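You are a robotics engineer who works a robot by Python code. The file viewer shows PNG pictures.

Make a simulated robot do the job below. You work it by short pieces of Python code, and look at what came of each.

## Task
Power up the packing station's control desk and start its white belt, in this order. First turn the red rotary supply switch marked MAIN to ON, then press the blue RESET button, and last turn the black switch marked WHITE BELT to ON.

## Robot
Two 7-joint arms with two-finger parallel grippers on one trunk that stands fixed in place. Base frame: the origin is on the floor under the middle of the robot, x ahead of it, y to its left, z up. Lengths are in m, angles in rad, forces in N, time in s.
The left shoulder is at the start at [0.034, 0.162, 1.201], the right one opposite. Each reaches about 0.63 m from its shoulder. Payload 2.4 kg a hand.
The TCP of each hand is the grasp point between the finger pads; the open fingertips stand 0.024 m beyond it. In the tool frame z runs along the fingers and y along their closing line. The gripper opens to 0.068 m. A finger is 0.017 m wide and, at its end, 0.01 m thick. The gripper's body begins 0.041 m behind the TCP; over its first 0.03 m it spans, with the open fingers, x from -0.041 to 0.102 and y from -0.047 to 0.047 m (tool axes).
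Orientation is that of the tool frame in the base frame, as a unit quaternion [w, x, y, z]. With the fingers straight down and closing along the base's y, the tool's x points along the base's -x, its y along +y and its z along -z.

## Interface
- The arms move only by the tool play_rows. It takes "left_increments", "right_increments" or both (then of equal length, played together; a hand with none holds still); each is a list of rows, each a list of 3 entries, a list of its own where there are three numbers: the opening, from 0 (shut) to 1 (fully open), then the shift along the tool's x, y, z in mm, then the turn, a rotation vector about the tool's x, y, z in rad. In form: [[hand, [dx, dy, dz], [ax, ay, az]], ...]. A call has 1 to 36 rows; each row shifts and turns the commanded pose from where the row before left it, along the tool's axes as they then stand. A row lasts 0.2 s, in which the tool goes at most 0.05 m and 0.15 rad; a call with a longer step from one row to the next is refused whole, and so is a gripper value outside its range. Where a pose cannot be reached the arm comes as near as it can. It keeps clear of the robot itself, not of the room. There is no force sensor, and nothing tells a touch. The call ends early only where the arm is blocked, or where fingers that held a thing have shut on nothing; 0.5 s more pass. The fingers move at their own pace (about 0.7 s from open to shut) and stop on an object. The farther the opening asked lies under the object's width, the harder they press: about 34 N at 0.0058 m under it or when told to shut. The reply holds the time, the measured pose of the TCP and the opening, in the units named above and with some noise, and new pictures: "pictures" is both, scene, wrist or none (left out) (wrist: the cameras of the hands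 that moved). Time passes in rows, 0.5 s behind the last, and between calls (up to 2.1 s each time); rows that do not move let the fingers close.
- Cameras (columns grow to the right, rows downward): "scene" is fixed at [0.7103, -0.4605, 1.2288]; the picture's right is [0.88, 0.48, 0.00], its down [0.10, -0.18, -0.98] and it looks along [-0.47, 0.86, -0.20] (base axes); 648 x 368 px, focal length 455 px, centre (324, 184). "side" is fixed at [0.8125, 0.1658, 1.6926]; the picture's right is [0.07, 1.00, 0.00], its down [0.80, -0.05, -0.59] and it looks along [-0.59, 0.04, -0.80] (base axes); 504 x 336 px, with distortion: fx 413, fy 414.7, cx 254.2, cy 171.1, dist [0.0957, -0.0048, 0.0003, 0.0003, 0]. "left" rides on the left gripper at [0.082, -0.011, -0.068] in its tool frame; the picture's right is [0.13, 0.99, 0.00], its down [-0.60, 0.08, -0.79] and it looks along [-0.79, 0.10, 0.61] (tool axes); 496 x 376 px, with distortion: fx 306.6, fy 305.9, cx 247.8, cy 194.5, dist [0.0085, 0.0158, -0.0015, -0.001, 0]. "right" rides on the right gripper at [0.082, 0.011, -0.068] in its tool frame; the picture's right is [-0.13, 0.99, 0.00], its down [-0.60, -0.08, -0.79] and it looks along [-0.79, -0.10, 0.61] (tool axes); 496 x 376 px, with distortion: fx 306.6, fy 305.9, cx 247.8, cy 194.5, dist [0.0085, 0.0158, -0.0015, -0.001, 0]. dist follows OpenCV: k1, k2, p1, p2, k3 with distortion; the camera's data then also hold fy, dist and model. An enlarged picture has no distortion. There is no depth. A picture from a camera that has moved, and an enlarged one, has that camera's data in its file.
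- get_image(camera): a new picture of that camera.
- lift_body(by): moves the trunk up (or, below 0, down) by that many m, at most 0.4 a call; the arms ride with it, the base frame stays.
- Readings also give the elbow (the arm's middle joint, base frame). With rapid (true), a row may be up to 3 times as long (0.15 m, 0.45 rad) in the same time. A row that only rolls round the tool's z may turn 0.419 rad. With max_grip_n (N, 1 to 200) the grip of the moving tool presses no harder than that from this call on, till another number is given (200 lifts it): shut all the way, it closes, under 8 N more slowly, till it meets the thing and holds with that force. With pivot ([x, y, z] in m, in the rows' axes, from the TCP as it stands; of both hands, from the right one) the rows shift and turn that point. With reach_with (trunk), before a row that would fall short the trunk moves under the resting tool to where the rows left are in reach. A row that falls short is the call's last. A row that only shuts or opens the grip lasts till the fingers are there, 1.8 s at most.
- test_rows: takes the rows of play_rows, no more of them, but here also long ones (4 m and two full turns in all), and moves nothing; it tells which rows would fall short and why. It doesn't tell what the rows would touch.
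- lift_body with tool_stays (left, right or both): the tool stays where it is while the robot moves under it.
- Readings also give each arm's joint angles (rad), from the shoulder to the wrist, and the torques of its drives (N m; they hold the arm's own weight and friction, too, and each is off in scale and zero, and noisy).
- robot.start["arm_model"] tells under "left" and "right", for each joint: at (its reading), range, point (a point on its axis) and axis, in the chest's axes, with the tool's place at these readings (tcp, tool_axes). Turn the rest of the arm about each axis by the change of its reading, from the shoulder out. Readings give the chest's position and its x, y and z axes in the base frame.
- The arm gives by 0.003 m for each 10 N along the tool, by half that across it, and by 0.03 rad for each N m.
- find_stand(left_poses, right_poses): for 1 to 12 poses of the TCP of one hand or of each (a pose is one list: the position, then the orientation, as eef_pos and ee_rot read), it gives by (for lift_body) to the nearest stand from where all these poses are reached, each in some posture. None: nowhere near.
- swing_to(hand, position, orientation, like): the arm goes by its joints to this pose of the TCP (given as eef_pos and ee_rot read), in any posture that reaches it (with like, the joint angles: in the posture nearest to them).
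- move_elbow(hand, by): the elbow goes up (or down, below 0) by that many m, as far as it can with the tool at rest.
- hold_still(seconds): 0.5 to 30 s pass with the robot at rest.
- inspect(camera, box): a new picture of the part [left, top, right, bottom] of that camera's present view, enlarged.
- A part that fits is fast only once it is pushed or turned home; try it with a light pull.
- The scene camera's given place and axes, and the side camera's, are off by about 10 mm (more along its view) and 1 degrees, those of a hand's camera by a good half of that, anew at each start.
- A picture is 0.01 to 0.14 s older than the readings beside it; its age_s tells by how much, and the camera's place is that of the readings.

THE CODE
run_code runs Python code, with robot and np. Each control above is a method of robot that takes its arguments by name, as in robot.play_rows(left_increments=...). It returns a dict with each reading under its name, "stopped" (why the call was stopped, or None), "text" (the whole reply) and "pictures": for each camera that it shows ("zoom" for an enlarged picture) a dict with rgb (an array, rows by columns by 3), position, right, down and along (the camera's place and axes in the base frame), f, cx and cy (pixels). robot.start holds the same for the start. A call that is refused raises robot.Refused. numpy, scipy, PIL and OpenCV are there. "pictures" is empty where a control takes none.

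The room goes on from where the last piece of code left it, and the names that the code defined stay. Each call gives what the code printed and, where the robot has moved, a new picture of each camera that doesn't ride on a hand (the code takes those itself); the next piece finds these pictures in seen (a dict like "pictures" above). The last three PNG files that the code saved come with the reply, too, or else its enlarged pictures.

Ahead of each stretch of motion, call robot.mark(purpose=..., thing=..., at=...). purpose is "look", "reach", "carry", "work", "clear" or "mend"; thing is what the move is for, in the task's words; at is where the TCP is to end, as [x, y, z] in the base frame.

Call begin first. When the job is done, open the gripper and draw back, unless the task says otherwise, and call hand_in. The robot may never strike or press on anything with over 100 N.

Request:
begin()

```text
The code runs in /workdir/runs/start0.
clock: 0.0
left_eef_pos: [0.3181, 0.3395, 1.2125]
left_ee_rot: [0.0, 0.0, 1.0, 0.0]
left_width: 0.068
left_joint angles: [-0.216, 2.169, 0.456, 1.487, 2.138, -1.721, 0.182]
left_joint torques: [7.38, 7.69, 3.1, -1.14, 0.03, -0.04, 0.06]
left_elbow: [0.0943, 0.3525, 1.3352]
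right_eef_pos: [0.325, 0.0504, 1.2765]
right_ee_rot: [0.0, 0.0, 1.0, -0.001]
right_width: 0.068
right_joint angles: [2.224, -0.038, -1.361, 1.009, -1.124, 2.009, -1.929]
right_joint torques: [8.12, 1.55, 2.86, -1.24, 0.04, -0.07, -0.04]
right_elbow: [0.2294, -0.127, 1.3393]
trunk travel left (down, up): [-0.415, 0.435]
chest position: [0.0198, 0.0026, 1.2007]
chest axes: [[0.9981, -0.0001, -0.0615], [0.0, 1.0, -0.0024], [0.0615, 0.0024, 0.9981]]
at 0 s; pictures: scene, side
```

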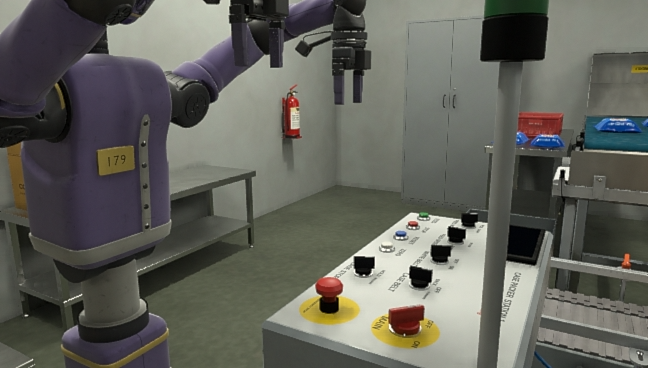

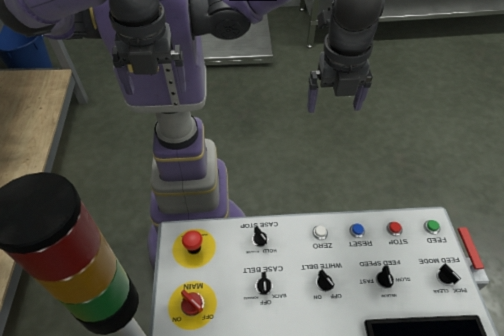

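```python
from PIL import Image
print(robot.start.keys())
print(robot.start['arm_model'])
for k,v in robot.start['pictures'].items():
    print(k,{a:b for a,b in v.items() if a!='rgb'})
a=robot.inspect(camera='side',box=[150,200,330,336])
b=robot.inspect(camera='side',box=[290,200,490,336])
c=robot.inspect(camera='scene',box=[290,190,520,368])
print(a['text'])
print({k:v for k,v in a['pictures']['zoom'].items() if k!='rgb'}, a['pictures']['zoom']['rgb'].shape)
```

```text
dict_keys(['stopped', 'text', 'clock', 'left_eef_pos', 'left_ee_rot', 'left_width', 'left_joint angles', 'left_joint torques', 'left_elbow', 'right_eef_pos', 'right_ee_rot', 'right_width', 'right_joint angles', 'right_joint torques', 'right_elbow', 'trunk travel left (down, up)', 'chest position', 'chest axes', 'pictures', 'arm_model'])
{'left': {'at': [-0.2159, 2.17032, 0.4564, 1.48772, 2.1375, -1.72124, 0.18186], 'range': [[-1.15192, 2.96706], [-0.40143, 2.56563], [-2.56563, 2.56563], [0.03491, 2.51327], [-2.86234, 2.86234], [-2.00713, 2.00713], [-3.00197, 3.00197]], 'point': [[0.0149, 0.0982, 0.0003], [0.0149, 0.1594, 0.0005], [0.0234, 0.2185, 0.0402], [0.0682, 0.35, 0.1373], [0.1371, 0.3594, 0.1663], [0.2813, 0.3324, 0.1982], [0.2849, 0.3327, 0.1433]], 'axis': [[0.0001, -1.0, -0.0024], [0.9777, 0.0006, -0.21], [-0.1184, -0.8243, -0.5536], [0.2751, 0.5085, -0.8159], [-0.9606, 0.1797, -0.2119], [-0.1804, -0.9835, -0.0158], [-0.065, -0.0041, 0.9979]], 'slides': [False, False, False, False, False, False, False], 'tcp': [0.2921, 0.3331, 0.0325], 'tool_axes': [[-0.9979, 0.0002, -0.065], [0.0, 1.0, 0.0041], [0.065, 0.0041, -0.9979]]}, 'right': {'at': [2.22337, -0.03752, -1.36171, 1.00967, -1.12312, 2.0087, -1.92894], 'range': [[-1.15192, 2.96706], [-0.40143, 2.56563], [-2.56563, 2.56563], [0.03491, 2.51327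], [-2.86234, 2.86234], [-2.00713, 2.00713], [-3.00197, 3.00197]], 'point': [[0.0149, -0.104, -0.0001], [0.0149, -0.1651, -0.0003], [0.0717, -0.1625, 0.0435], [0.2001, -0.1308, 0.1495], [0.2403, -0.0838, 0.1926], [0.2837, 0.0433, 0.2597], [0.2872, 0.0435, 0.2048]], 'axis': [[0.0001, -1.0, -0.0024], [0.6106, 0.002, -0.7919], [0.7914, 0.0363, 0.6103], [-0.5911, -0.2094, 0.7789], [0.2891, 0.8466, 0.4469], [-0.9347, 0.3505, -0.0594], [0.0648, 0.0038, -0.9979]], 'slides': [False, False, False, False, False, False, False], 'tcp': [0.2944, 0.0439, 0.094], 'tool_axes': [[-0.9979, -0.0001, -0.0648], [-0.0003, 1.0, 0.0038], [0.0648, 0.0038, -0.9979]]}}
scene {'position': array([ 0.7103, -0.4605,  1.2288]), 'right': array([0.8781, 0.4785, 0.    ]), 'down': array([ 0.0963, -0.1767, -0.9795]), 'along': array([-0.4687,  0.8601, -0.2012]), 'f': 455.2, 'cx': 324.0, 'cy': 184.0, 'age_s': 0.047}
right {'position': array([0.2406, 0.0598, 1.3435]), 'right': array([ 1.296e-01,  9.915e-01, -5.000e-04]), 'down': array([ 0.6039, -0.0785,  0.7932]), 'along': array([ 0.7864, -0.1032, -0.609 ]), 'f': 306.6, 'cx': 247.8, 'cy': 194.5, 'fy': 305.9, 'dist': array([ 0.0085,  0.0158, -0.0015, -0.001 ,  0.    ]), 'model': 'radial', 'age_s': 0.024}
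left {'position': array([0.2364, 0.3279, 1.2815]), 'right': array([-1.291e-01,  9.916e-01,  4.000e-04]), 'down': array([0.6047, 0.0785, 0.7926]), 'along': array([ 0.7859,  0.1025, -0.6098]), 'f': 306.6, 'cx': 247.8, 'cy': 194.5, 'fy': 305.9, 'dist': array([ 0.0085,  0.0158, -0.0015, -0.001 ,  0.    ]), 'model': 'radial', 'age_s': 0.02}
side {'position': array([0.8125, 0.1658, 1.6926]), 'right': array([0.0682, 0.9977, 0.    ]), 'down': array([ 0.8025, -0.0548, -0.5941]), 'along': array([-0.5927,  0.0405, -0.8044]), 'f': 413.0, 'cx': 254.2, 'cy': 171.1, 'fy': 414.7, 'dist': array([ 0.0957, -0.0048,  0.0003,  0.0003,  0.    ]), 'model': 'radial', 'age_s': 0.053}
2.49 times; it has an f, cx and cy of its own
{'position': array([0.8125, 0.1658, 1.6926]), 'right': array([0.0682, 0.9977, 0.    ]), 'down': array([ 0.8025, -0.0548, -0.5941]), 'along': array([-0.5927,  0.0405, -0.8044]), 'f': 1028.1, 'cx': 286.8, 'cy': -71.2, 'age_s': 0.053} (332, 504, 3)
at 0 s; pictures: 002_zoom.png, 003_zoom.png, 004_zoom.png
```

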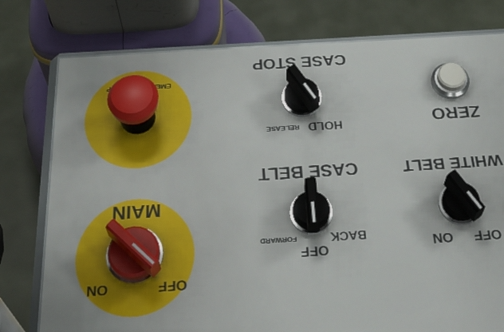

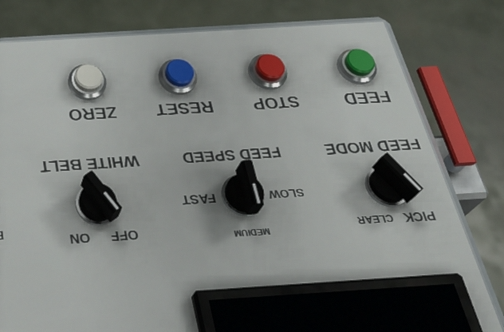

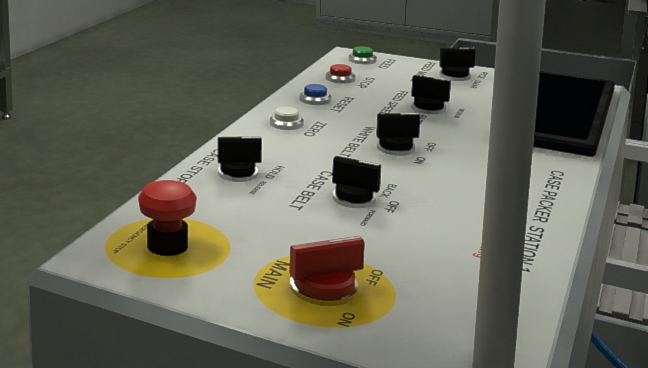

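```python
def save(p,name,scale=1):
    im=Image.fromarray(p['rgb'])
    if scale!=1: im=im.resize((int(im.width*scale),int(im.height*scale)),Image.LANCZOS)
    im.save(name)
R0=robot.get_image(camera='right')['pictures']['right']
L0=robot.get_image(camera='left')['pictures']['left']
save(R0,'r.png',2);save(L0,'l.png',2)
```

```text
at 0 s; pictures: r.png, l.png
```

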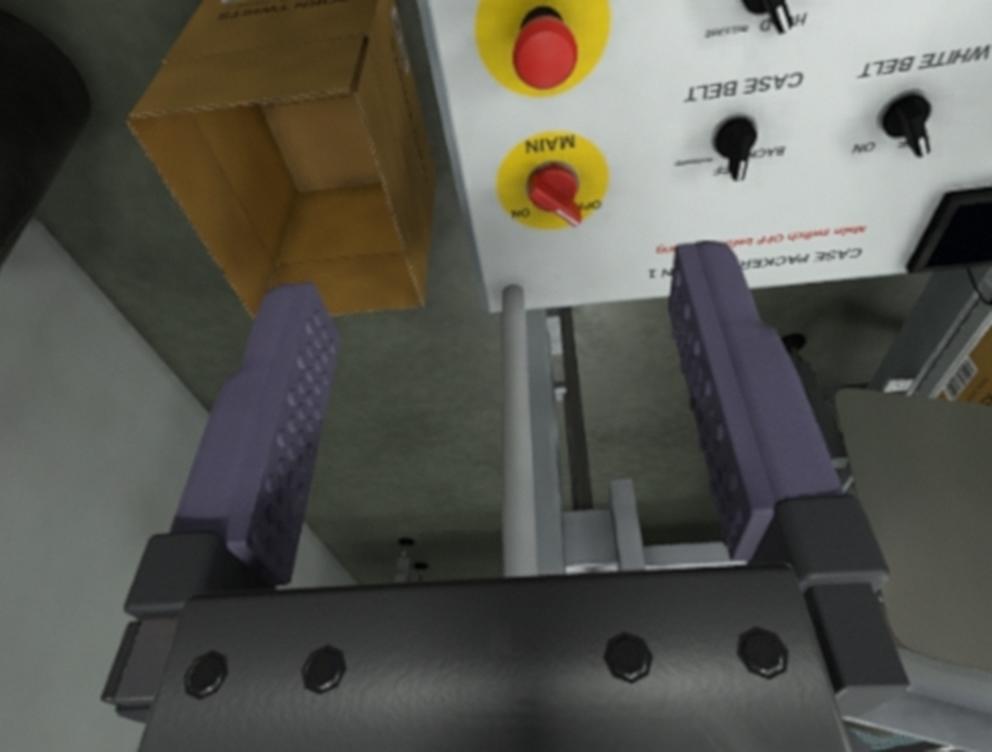

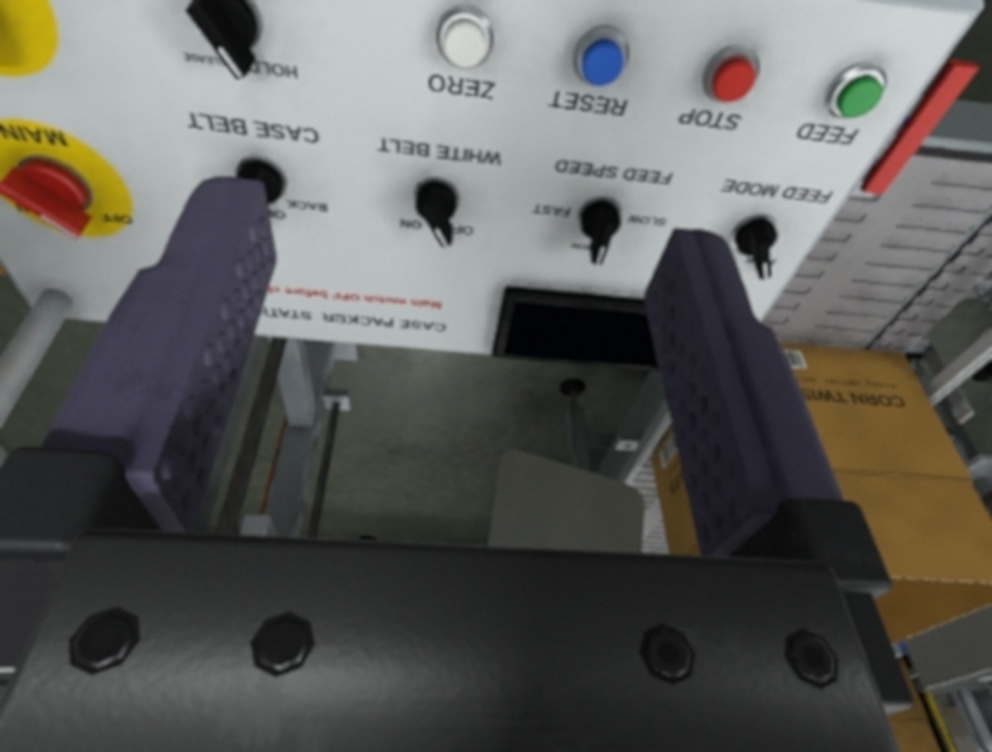

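```python
Z={}
def zoom(cam,box,name,scale=2):
    p=robot.inspect(camera=cam,box=box)['pictures']['zoom']; Z[name]=p; save(p,name+'.png',scale); return p
zoom('right',[225,0,345,125],'r_main')
zoom('side',[160,270,240,336],'s_main')
zoom('scene',[365,295,455,355],'c_main')
```

```text
at 0 s; pictures: r_main.png, s_main.png, c_main.png
```

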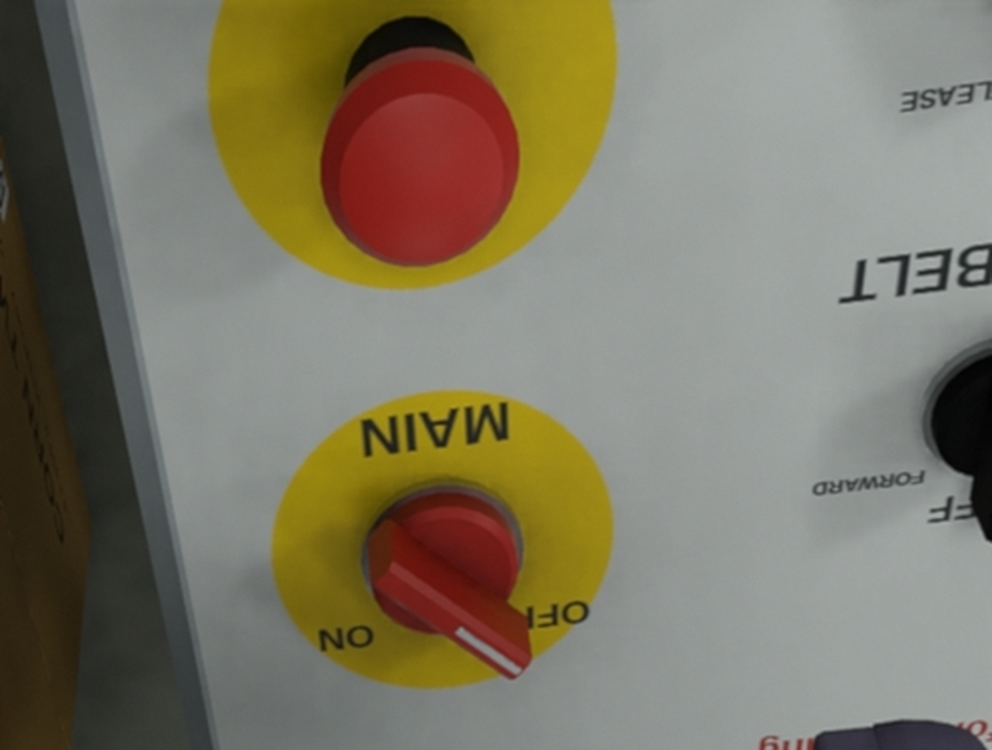

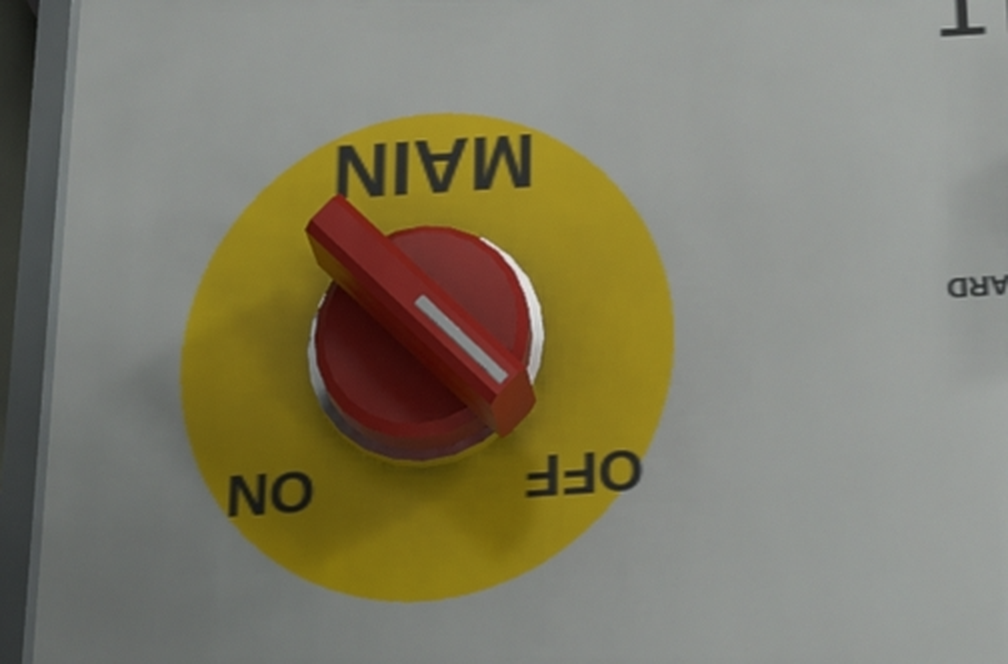

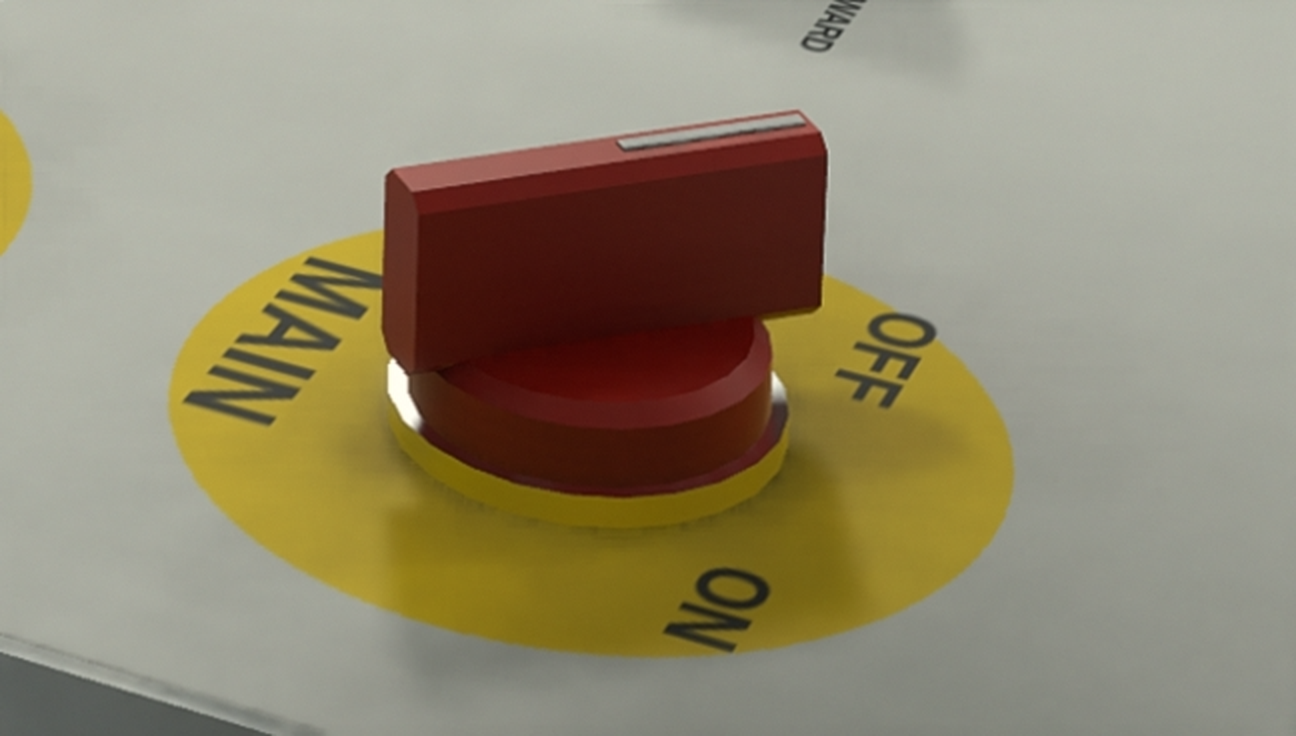

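```python
zoom('left',[180,0,335,135],'l_wb')
zoom('side',[290,215,390,310],'s_wb')
zoom('scene',[375,215,470,275],'c_wb')
```

```text
at 0 s; pictures: l_wb.png, s_wb.png, c_wb.png
```

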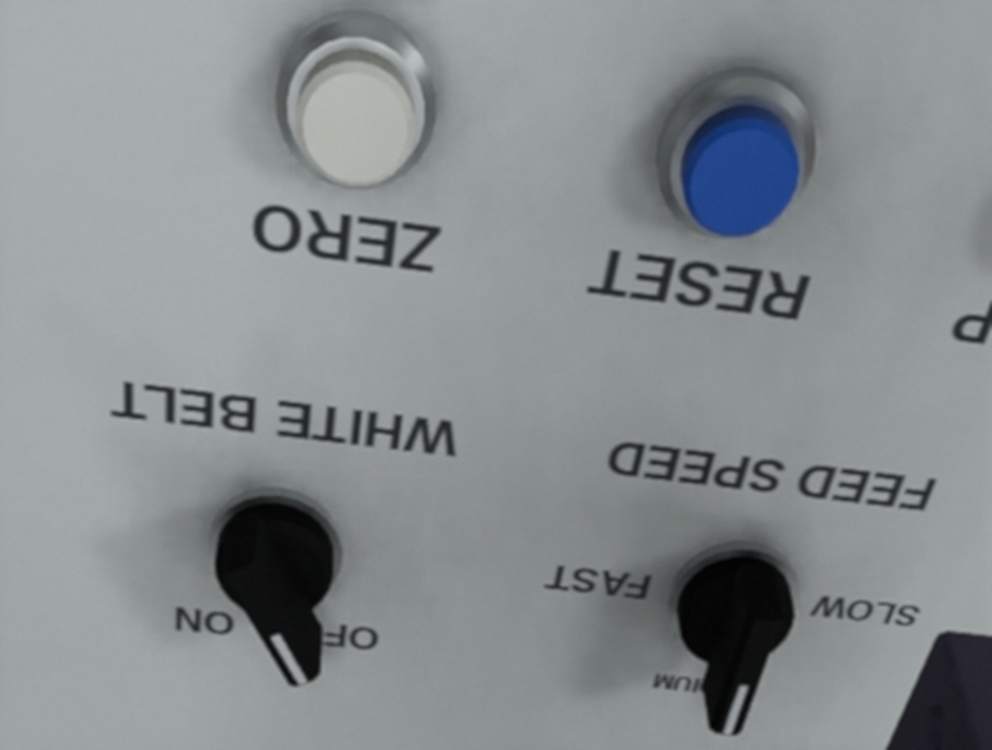

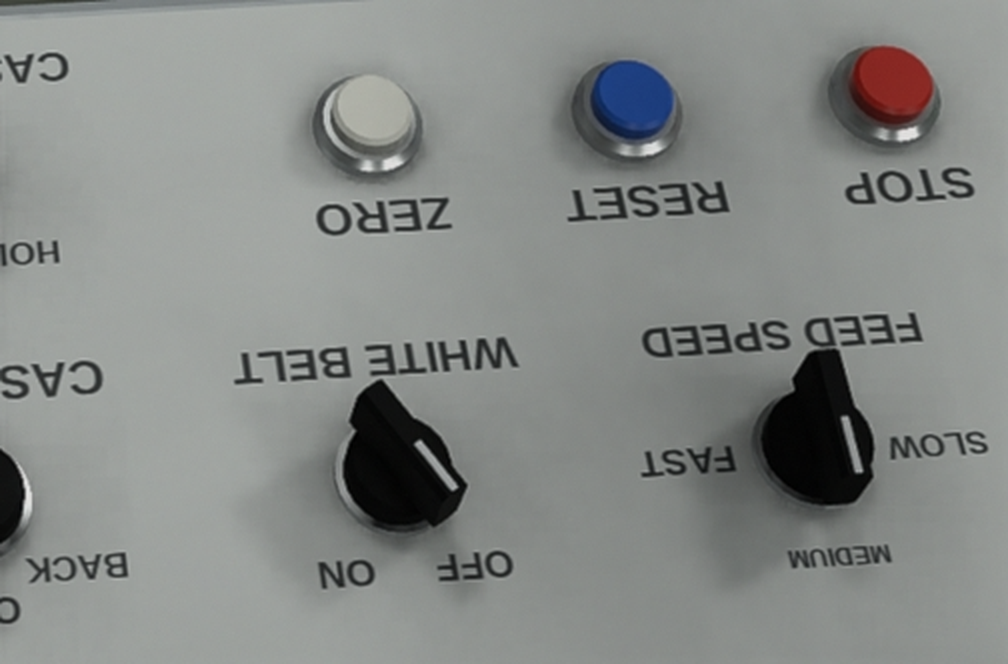

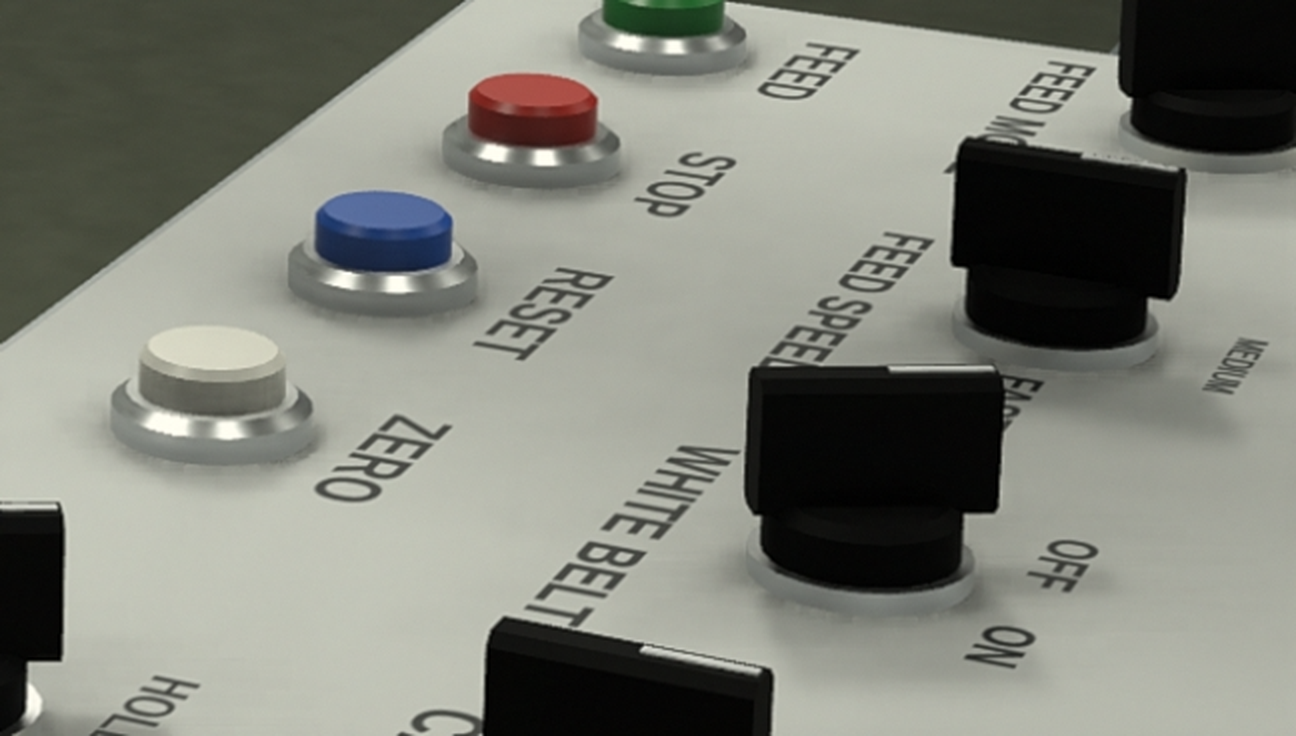

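```python
zoom('left',[0,35,110,135],'l_main')
zoom('right',[400,5,496,100],'r_wb')
zoom('right',[300,90,460,170],'r_txt')
```

```text
at 0 s; pictures: l_main.png, r_wb.png, r_txt.png
```

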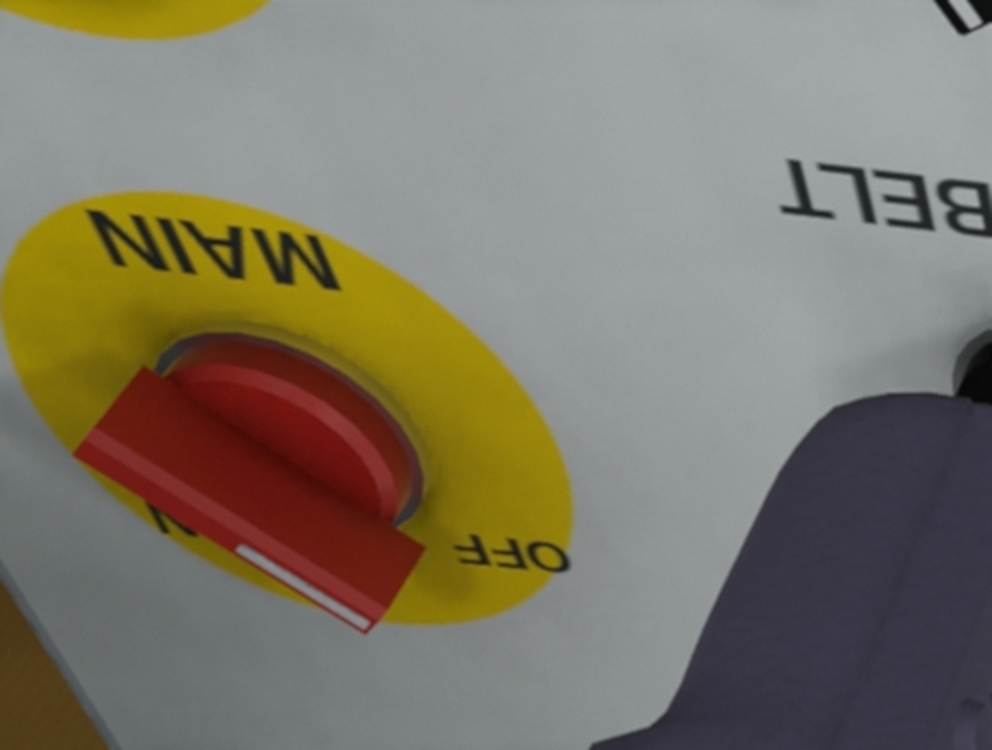

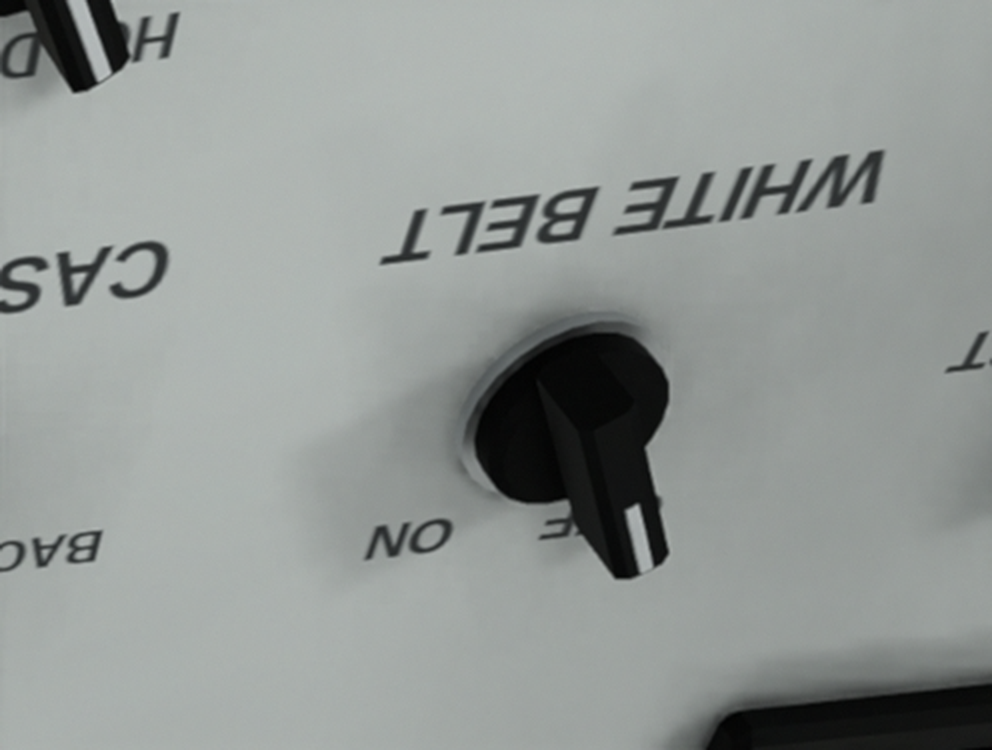

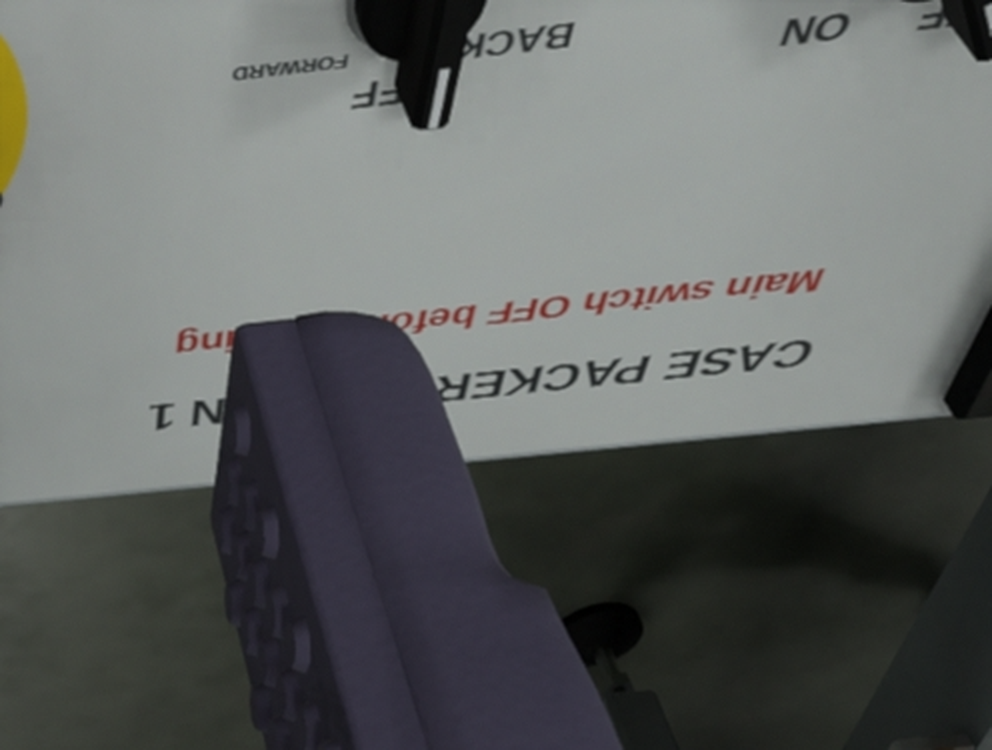

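```python
from scipy.optimize import least_squares
from scipy.spatial.transform import Rotation as Rot
np.set_printoptions(precision=4,suppress=True,linewidth=150)
obs={
'main_in':dict(r_main=(460,632),s_main=(421,301),c_main=(620,145),l_main=(241,549)),
'main_out':dict(r_main=(518,673),s_main=(503,378),c_main=(803,119),l_main=(367,626)),
'mOFF':dict(r_main=(573,613),s_main=(622,471),c_main=(902,329),l_main=(548,556)),
'mON':dict(r_main=(358,637),s_main=(293,492),c_main=(733,585)),
'M':dict(r_main=(509,439),s_main=(531,186),l_main=(341,290)),
'N':dict(r_main=(361,420),s_main=(337,146),c_main=(185,405),l_main=(86,210)),
'wb_in':dict(l_wb=(275,636),s_wb=(419,443),c_wb=(888,369),r_wb=(632,506)),
'wb_out':dict(l_wb=(302,682),s_wb=(454,489),c_wb=(995,369),r_wb=(646,571)),
'wON':dict(l_wb=(218,623),s_wb=(361,573),c_wb=(1010,637),r_wb=(431,535)),
'wOFF':dict(l_wb=(363,638),s_wb=(499,564),c_wb=(1073,550)),
'zero':dict(l_wb=(357,127),s_wb=(373,106),c_wb=(212,347)),
'reset':dict(l_wb=(740,180),s_wb=(634,92),c_wb=(384,209)),
'stop':dict(s_wb=(893,77),c_wb=(533,90)),
'zO':dict(l_wb=(277,228),s_wb=(335,219),c_wb=(349,489)),
'rT':dict(l_wb=(588,292),s_wb=(567,220),c_wb=(523,361)),
'wT':dict(l_wb=(111,415),s_wb=(233,383),r_wb=(380,264)),
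'cT':dict(r_main=(839,302),s_main=(940,36),l_main=(781,212)),
}
cams=['r','l','s','c']
def camR(p): return np.array([p['right'],p['down'],p['along']]).T
def proj(p,X,d=np.zeros(6),sc=2):
    Rc=camR(p); pos=p['position']+Rc@d[:3]; Rc=Rc@Rot.from_rotvec(d[3:]).as_matrix()
    q=Rc.T@(X-pos)
    return (np.array([p['f']*q[0]/q[2]+p['cx'],p['f']*q[1]/q[2]+p['cy']])+0.5)*sc-0.5
def ray(p,uv,d=np.zeros(6),sc=2):
    Rc=camR(p); pos=p['position']+Rc@d[:3]; Rc=Rc@Rot.from_rotvec(d[3:]).as_matrix()
    u,v=(np.array(uv)+0.5)/sc-0.5
    r=Rc@np.array([(u-p['cx'])/p['f'],(v-p['cy'])/p['f'],1]); return pos,r/np.linalg.norm(r)
sig={'r':[.0035]*3+[.006]*3,'l':[.0035]*3+[.006]*3,'s':[.006,.006,.012]+[.011]*3,'c':[.006,.006,.012]+[.011]*3}
def BA(obs,extra=None):
    names=list(obs)
    def unpack(x): return {c:x[6*i:6*i+6] for i,c in enumerate(cams)},{n:x[24+3*i:27+3*i] for i,n in enumerate(names)}
    def res(x):
        D,P=unpack(x); r=[]
        for n in names:
            for k,uv in obs[n].items(): r+=list((proj(Z[k],P[n],D[k[0]])-uv)/2.)
        for c in cams: r+=list(D[c]/sig[c])
        if extra: r+=list(extra(D,P))
        return np.array(r)
    x0=np.r_[np.zeros(24),np.tile([.45,.2,.95],len(names))]
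    s=least_squares(res,x0,x_scale=.01); D,P=unpack(s.x)
    C=np.linalg.inv(s.jac.T@s.jac); _,S=unpack(np.sqrt(np.diag(C)))
    print('cost',s.cost,len(s.fun),np.abs(s.fun).max())
    return D,P,S
D,P,S=BA(obs)
for c in D: print(c,D[c])
for n in P: print(n,P[n],S[n])
```

```text
cost 13.859980232531408 138 1.7631229860785687
r [-0.0009 -0.0026 -0.0034  0.005   0.0018  0.0036]
l [ 0.0007  0.0018  0.0062 -0.0016  0.0049  0.0014]
s [-0.0025 -0.0044  0.0022  0.0034  0.0032  0.    ]
c [-0.0009 -0.0043 -0.0077 -0.0169 -0.018   0.012 ]
main_in [0.5324 0.0705 0.9412] [0.0036 0.0029 0.0042]
main_out [0.5477 0.0855 0.9411] [0.0037 0.0029 0.0043]
mOFF [0.5547 0.1035 0.9086] [0.0038 0.0029 0.0045]
mON [0.5545 0.044  0.909 ] [0.0038 0.0031 0.0045]
M [0.5   0.087 0.909] [0.0034 0.0029 0.0046]
N [0.4899 0.0503 0.909 ] [0.0034 0.0031 0.0045]
wb_in [0.5087 0.3258 0.9403] [0.0036 0.0031 0.0045]
wb_out [0.5224 0.3333 0.9402] [0.0036 0.0031 0.0045]
wON [0.5319 0.3107 0.9078] [0.0037 0.0031 0.0047]
wOFF [0.532  0.3487 0.9077] [0.0038 0.0033 0.0048]
zero [0.3974 0.3348 0.9225] [0.0031 0.0031 0.0048]
reset [0.3978 0.4129 0.9223] [0.0031 0.0036 0.0049]
stop [0.3981 0.4917 0.9219] [0.0033 0.0043 0.0051]
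zO [0.4264 0.3201 0.9085] [0.0032 0.0031 0.0048]
rT [0.4314 0.3888 0.9082] [0.0033 0.0035 0.0049]
wT [0.4753 0.2835 0.9084] [0.0034 0.003  0.0047]
cT [0.4753 0.1662 0.9086] [0.0033 0.0028 0.0046]
at 0 s; pictures: none, as the robot has not moved
```

```python
def onz(k,uv,z,sc=2):
    o,r=ray(Z[k],uv,D[k[0]],sc); return o+r*(z-o[2])/r[2]
import cv2
def disc(k,z):
    im=Z[k]['rgb'].astype(float)
    m=((im[...,0]+im[...,1])/2-im[...,2]>40)&(im[...,1]>0.65*im[...,0])
    n,lab,st,_=cv2.connectedComponentsWithStats(m.astype(np.uint8))
    best=None
    for i in range(1,n):
        if st[i,4]<2000: continue
        c=max(cv2.findContours((lab==i).astype(np.uint8),cv2.RETR_EXTERNAL,cv2.CHAIN_APPROX_NONE)[0],key=len)[:,0]
        pts=np.array([onz(k,u,z,1)[:2] for u in c])
        s=least_squares(lambda x:np.linalg.norm(pts-x[:2],axis=1)-x[2],np.r_[pts.mean(0),.04],loss='cauchy',f_scale=.0005)
        print(k,s.x)
for k in ['s_main','r_main','c_main','l_main']: disc(k,0.909)
print('main top corners',[onz('s_main',u,0.941) for u in [(313,222),(338,196),(521,369),(497,396)]])
print('main outer',[onz('s_main',u,0.938) for u in [(305,231),(345,197),(528,368),(490,405)]])
print('wb top',[onz('s_wb',u,0.939) for u in [(360,394),(383,380),(466,485),(444,500)]])
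# heights from scene
def height(k,uv,xy):
    o,r=ray(Z[k],uv,D[k[0]]); t=np.dot(np.array(xy)-o[:2],r[:2])/np.dot(r[:2],r[:2]); return o+t*r
print(height('c_main',(418,213),onz('s_main',(305,231),0.938)[:2]),height('c_main',(415,372),onz('s_main',(305,231),0.938)[:2]))
print(height('c_wb',(760,378),onz('s_wb',(360,394),0.938)[:2]),height('c_wb',(757,512),onz('s_wb',(360,394),0.938)[:2]))
def quat(R):
    q=Rot.from_matrix(R).as_quat(); return [q[3],q[0],q[1],q[2]]
Rd=np.diag([-1.,1,-1])
def Ryaw(deg): return Rot.from_euler('z',deg,degrees=True).as_matrix()@Rd
def pose(p,deg): return list(map(float,list(p)+quat(Ryaw(deg))))
mainp=[pose([.53,.068,.95],a) for a in (45,0,-45)]+[pose([.53,.068,1.0],a) for a in (45,-45)]
wbp=[pose([.507,.325,.95],a) for a in (30,-30)]+[pose([.507,.325,1.0],a) for a in (30,-30)]
rp=[pose([.398,.413,.945],30)]
for kw in [dict(right_poses=mainp),dict(left_poses=mainp),dict(left_poses=wbp+rp),dict(left_poses=mainp+wbp+rp),dict(left_poses=wbp+rp,right_poses=mainp)]:
    try: print(list(kw),robot.find_stand(**kw)['text'])
    except Exception as e: print(e)
```

```text
s_main [0.5299 0.0681 0.0455]
r_main [0.4143 0.0684 0.0442]
r_main [0.5296 0.0682 0.0451]
c_main [0.53   0.0679 0.0455]
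l_main [0.415  0.0686 0.0432]
l_main [0.5298 0.0681 0.0454]
l_main [ 0.5961 -0.0288  0.0247]
main top corners [array([0.5166, 0.0508, 0.941 ]), array([0.5121, 0.0552, 0.941 ]), array([0.5461, 0.0885, 0.941 ]), array([0.5506, 0.0843, 0.941 ])]
main outer [array([0.517, 0.049, 0.938]), array([0.5112, 0.056 , 0.938 ]), array([0.5449, 0.0894, 0.938 ]), array([0.5511, 0.0828, 0.938 ])]
wb top [array([0.4936, 0.3127, 0.939 ]), array([0.4901, 0.3196, 0.939 ]), array([0.5211, 0.3368, 0.939 ]), array([0.5248, 0.3302, 0.939 ])]
[0.5173 0.049  0.9396] [0.5173 0.049  0.9209]
[0.4929 0.3128 0.9406] [0.4932 0.3129 0.9194]
['right_poses'] by: None
['left_poses'] by: None
['left_poses'] by: None
['left_poses'] by: None
['left_poses', 'right_poses'] by: None
at 0 s; pictures: scene, side
```

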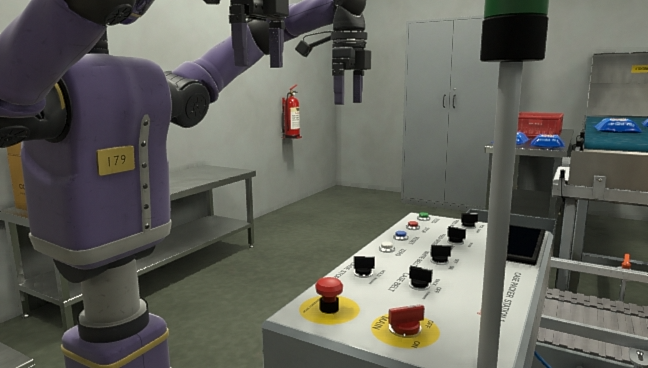

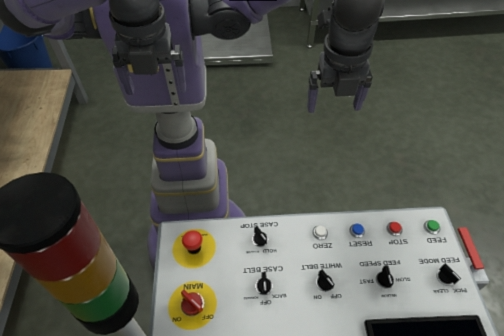

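```python
AM=robot.start['arm_model']; st0=robot.start
CP=np.array(st0['chest position']); CA=np.array(st0['chest axes']).T
def fk(h,q,dz=0,full=False,cp=None,ca=None):
    m=AM[h]; R=np.eye(3); t=np.zeros(3); pts=[]
    for i in range(7):
        a=np.array(m['axis'][i]); a=a/np.linalg.norm(a); p=np.array(m['point'][i])
        pts.append(R@p+t)
        th=q[i]-m['at'][i]; K=np.array([[0,-a[2],a[1]],[a[2],0,-a[0]],[-a[1],a[0],0]])
        Ri=np.eye(3)+np.sin(th)*K+(1-np.cos(th))*K@K
        t=R@(p-Ri@p)+t; R=R@Ri
    c=(CP if cp is None else cp)+[0,0,dz]; A=CA if ca is None else ca
    pos=A@(R@np.array(m['tcp'])+t)+c; Rt=A@R@np.array(m['tool_axes']).T
    if full: return pos,Rt,[A@p+c for p in pts]
    return pos,Rt
for h in ['left','right']:
    p,R_,pts=fk(h,st0[h+'_joint angles'],full=True); print(p,R_,np.array(pts))
    print(np.linalg.norm(pts[3]-pts[1]),np.linalg.norm(pts[5]-pts[3]),np.linalg.norm(p-pts[5]))
    q=np.array(st0[h+'_joint angles'])
    for e in [0.035,.1,.2,.3,.4,.6]:
        q[3]=e; p,R_,pts=fk(h,q,full=True); print(e,np.linalg.norm(pts[5]-pts[1]))
for nm,pp in [('main',[.53,.068,.95]),('wb',[.507,.325,.95]),('reset',[.398,.413,.945])]:
    for lean in [0,5,10,15,20,25,30]:
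        R_=Rot.from_euler('y',-lean,degrees=True).as_matrix()@Rd
        ps=[list(map(float,pp+quat(R_)))]
        print(nm,lean,robot.find_stand(left_poses=ps)['text'],robot.find_stand(right_poses=ps)['text'])
```

```text
[0.3133 0.3359 1.2141] [[-1.     -0.001   0.0036]
 [-0.0011  1.     -0.0002]
 [-0.0036 -0.0002 -1.    ]] [[0.0347 0.1008 1.1998]
 [0.0347 0.162  1.1999]
 [0.0456 0.2212 1.2388]
 [0.0963 0.3531 1.3324]
 [0.1668 0.3627 1.3571]
 [0.3127 0.336  1.3802]
 [0.3129 0.336  1.3252]]
0.24059240398067935 0.22232666202770185 0.16605236805720322
0.035 0.46078852640191326
0.1 0.4619875646119001
0.2 0.4628806358960779
0.3 0.46261848382673815
0.4 0.4612017587032733
0.6 0.4549216878025615
[0.3194 0.0468 1.2766] [[-1.     -0.      0.0044]
 [-0.0001  1.      0.0015]
 [-0.0044  0.0015 -1.    ]] [[ 0.0347 -0.1014  1.1999]
 [ 0.0347 -0.1625  1.1999]
 [ 0.094  -0.1598  1.2401]
 [ 0.2286 -0.1278  1.3381]
 [ 0.2713 -0.0807  1.3785]
 [ 0.3187  0.0466  1.4426]
 [ 0.3189  0.0466  1.3876]]
0.24065648640378634 0.22236307672508804 0.16604550233988905
0.035 0.4608738159598156
0.1 0.4620753024538358
0.2 0.46297200849102377
0.3 0.46271332021583067
0.4 0.4612998747019956
0.6 0.4550257550866127
main 0 by: None by: None
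main 5 by: None by: None
main 10 by: None by: None
main 15 by: None by: None
main 20 by: -0.1 by: None
main 25 by: -0.1 by: None
main 30 by: -0.2 by: None
wb 0 by: None by: None
wb 5 by: None by: None
wb 10 by: None by: None
wb 15 by: None by: None
wb 20 by: -0.1 by: None
wb 25 by: -0.1 by: None
wb 30 by: -0.2 by: None
reset 0 by: -0.1 by: None
reset 5 by: -0.1 by: None
reset 10 by: -0.1 by: None
reset 15 by: -0.1 by: None
reset 20 by: -0.1 by: None
reset 25 by: -0.1 by: None
reset 30 by: -0.1 by: None
at 0 s; pictures: scene, side
```

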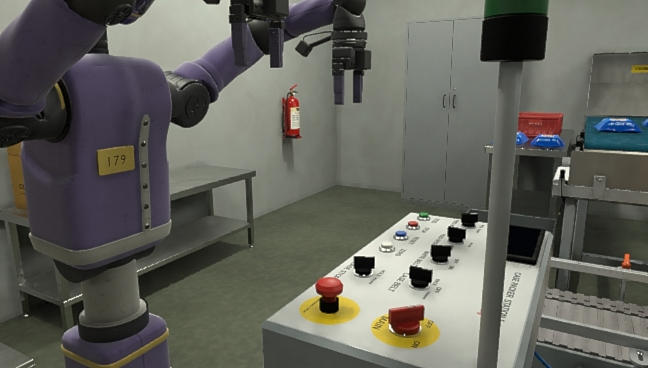

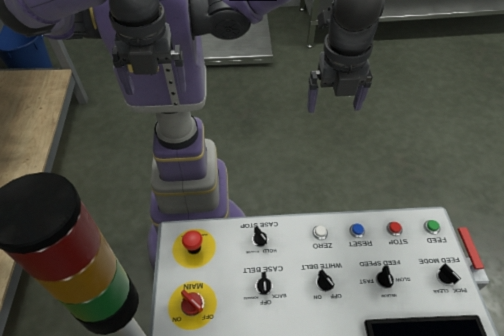

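```python
zoom('scene',[270,0,400,115],'c_hand')
zoom('right',[215,110,305,200],'r_pole')
zoom('scene',[290,255,400,335],'c_estop')
```

```text
at 0 s; pictures: c_hand.png, r_pole.png, c_estop.png
```

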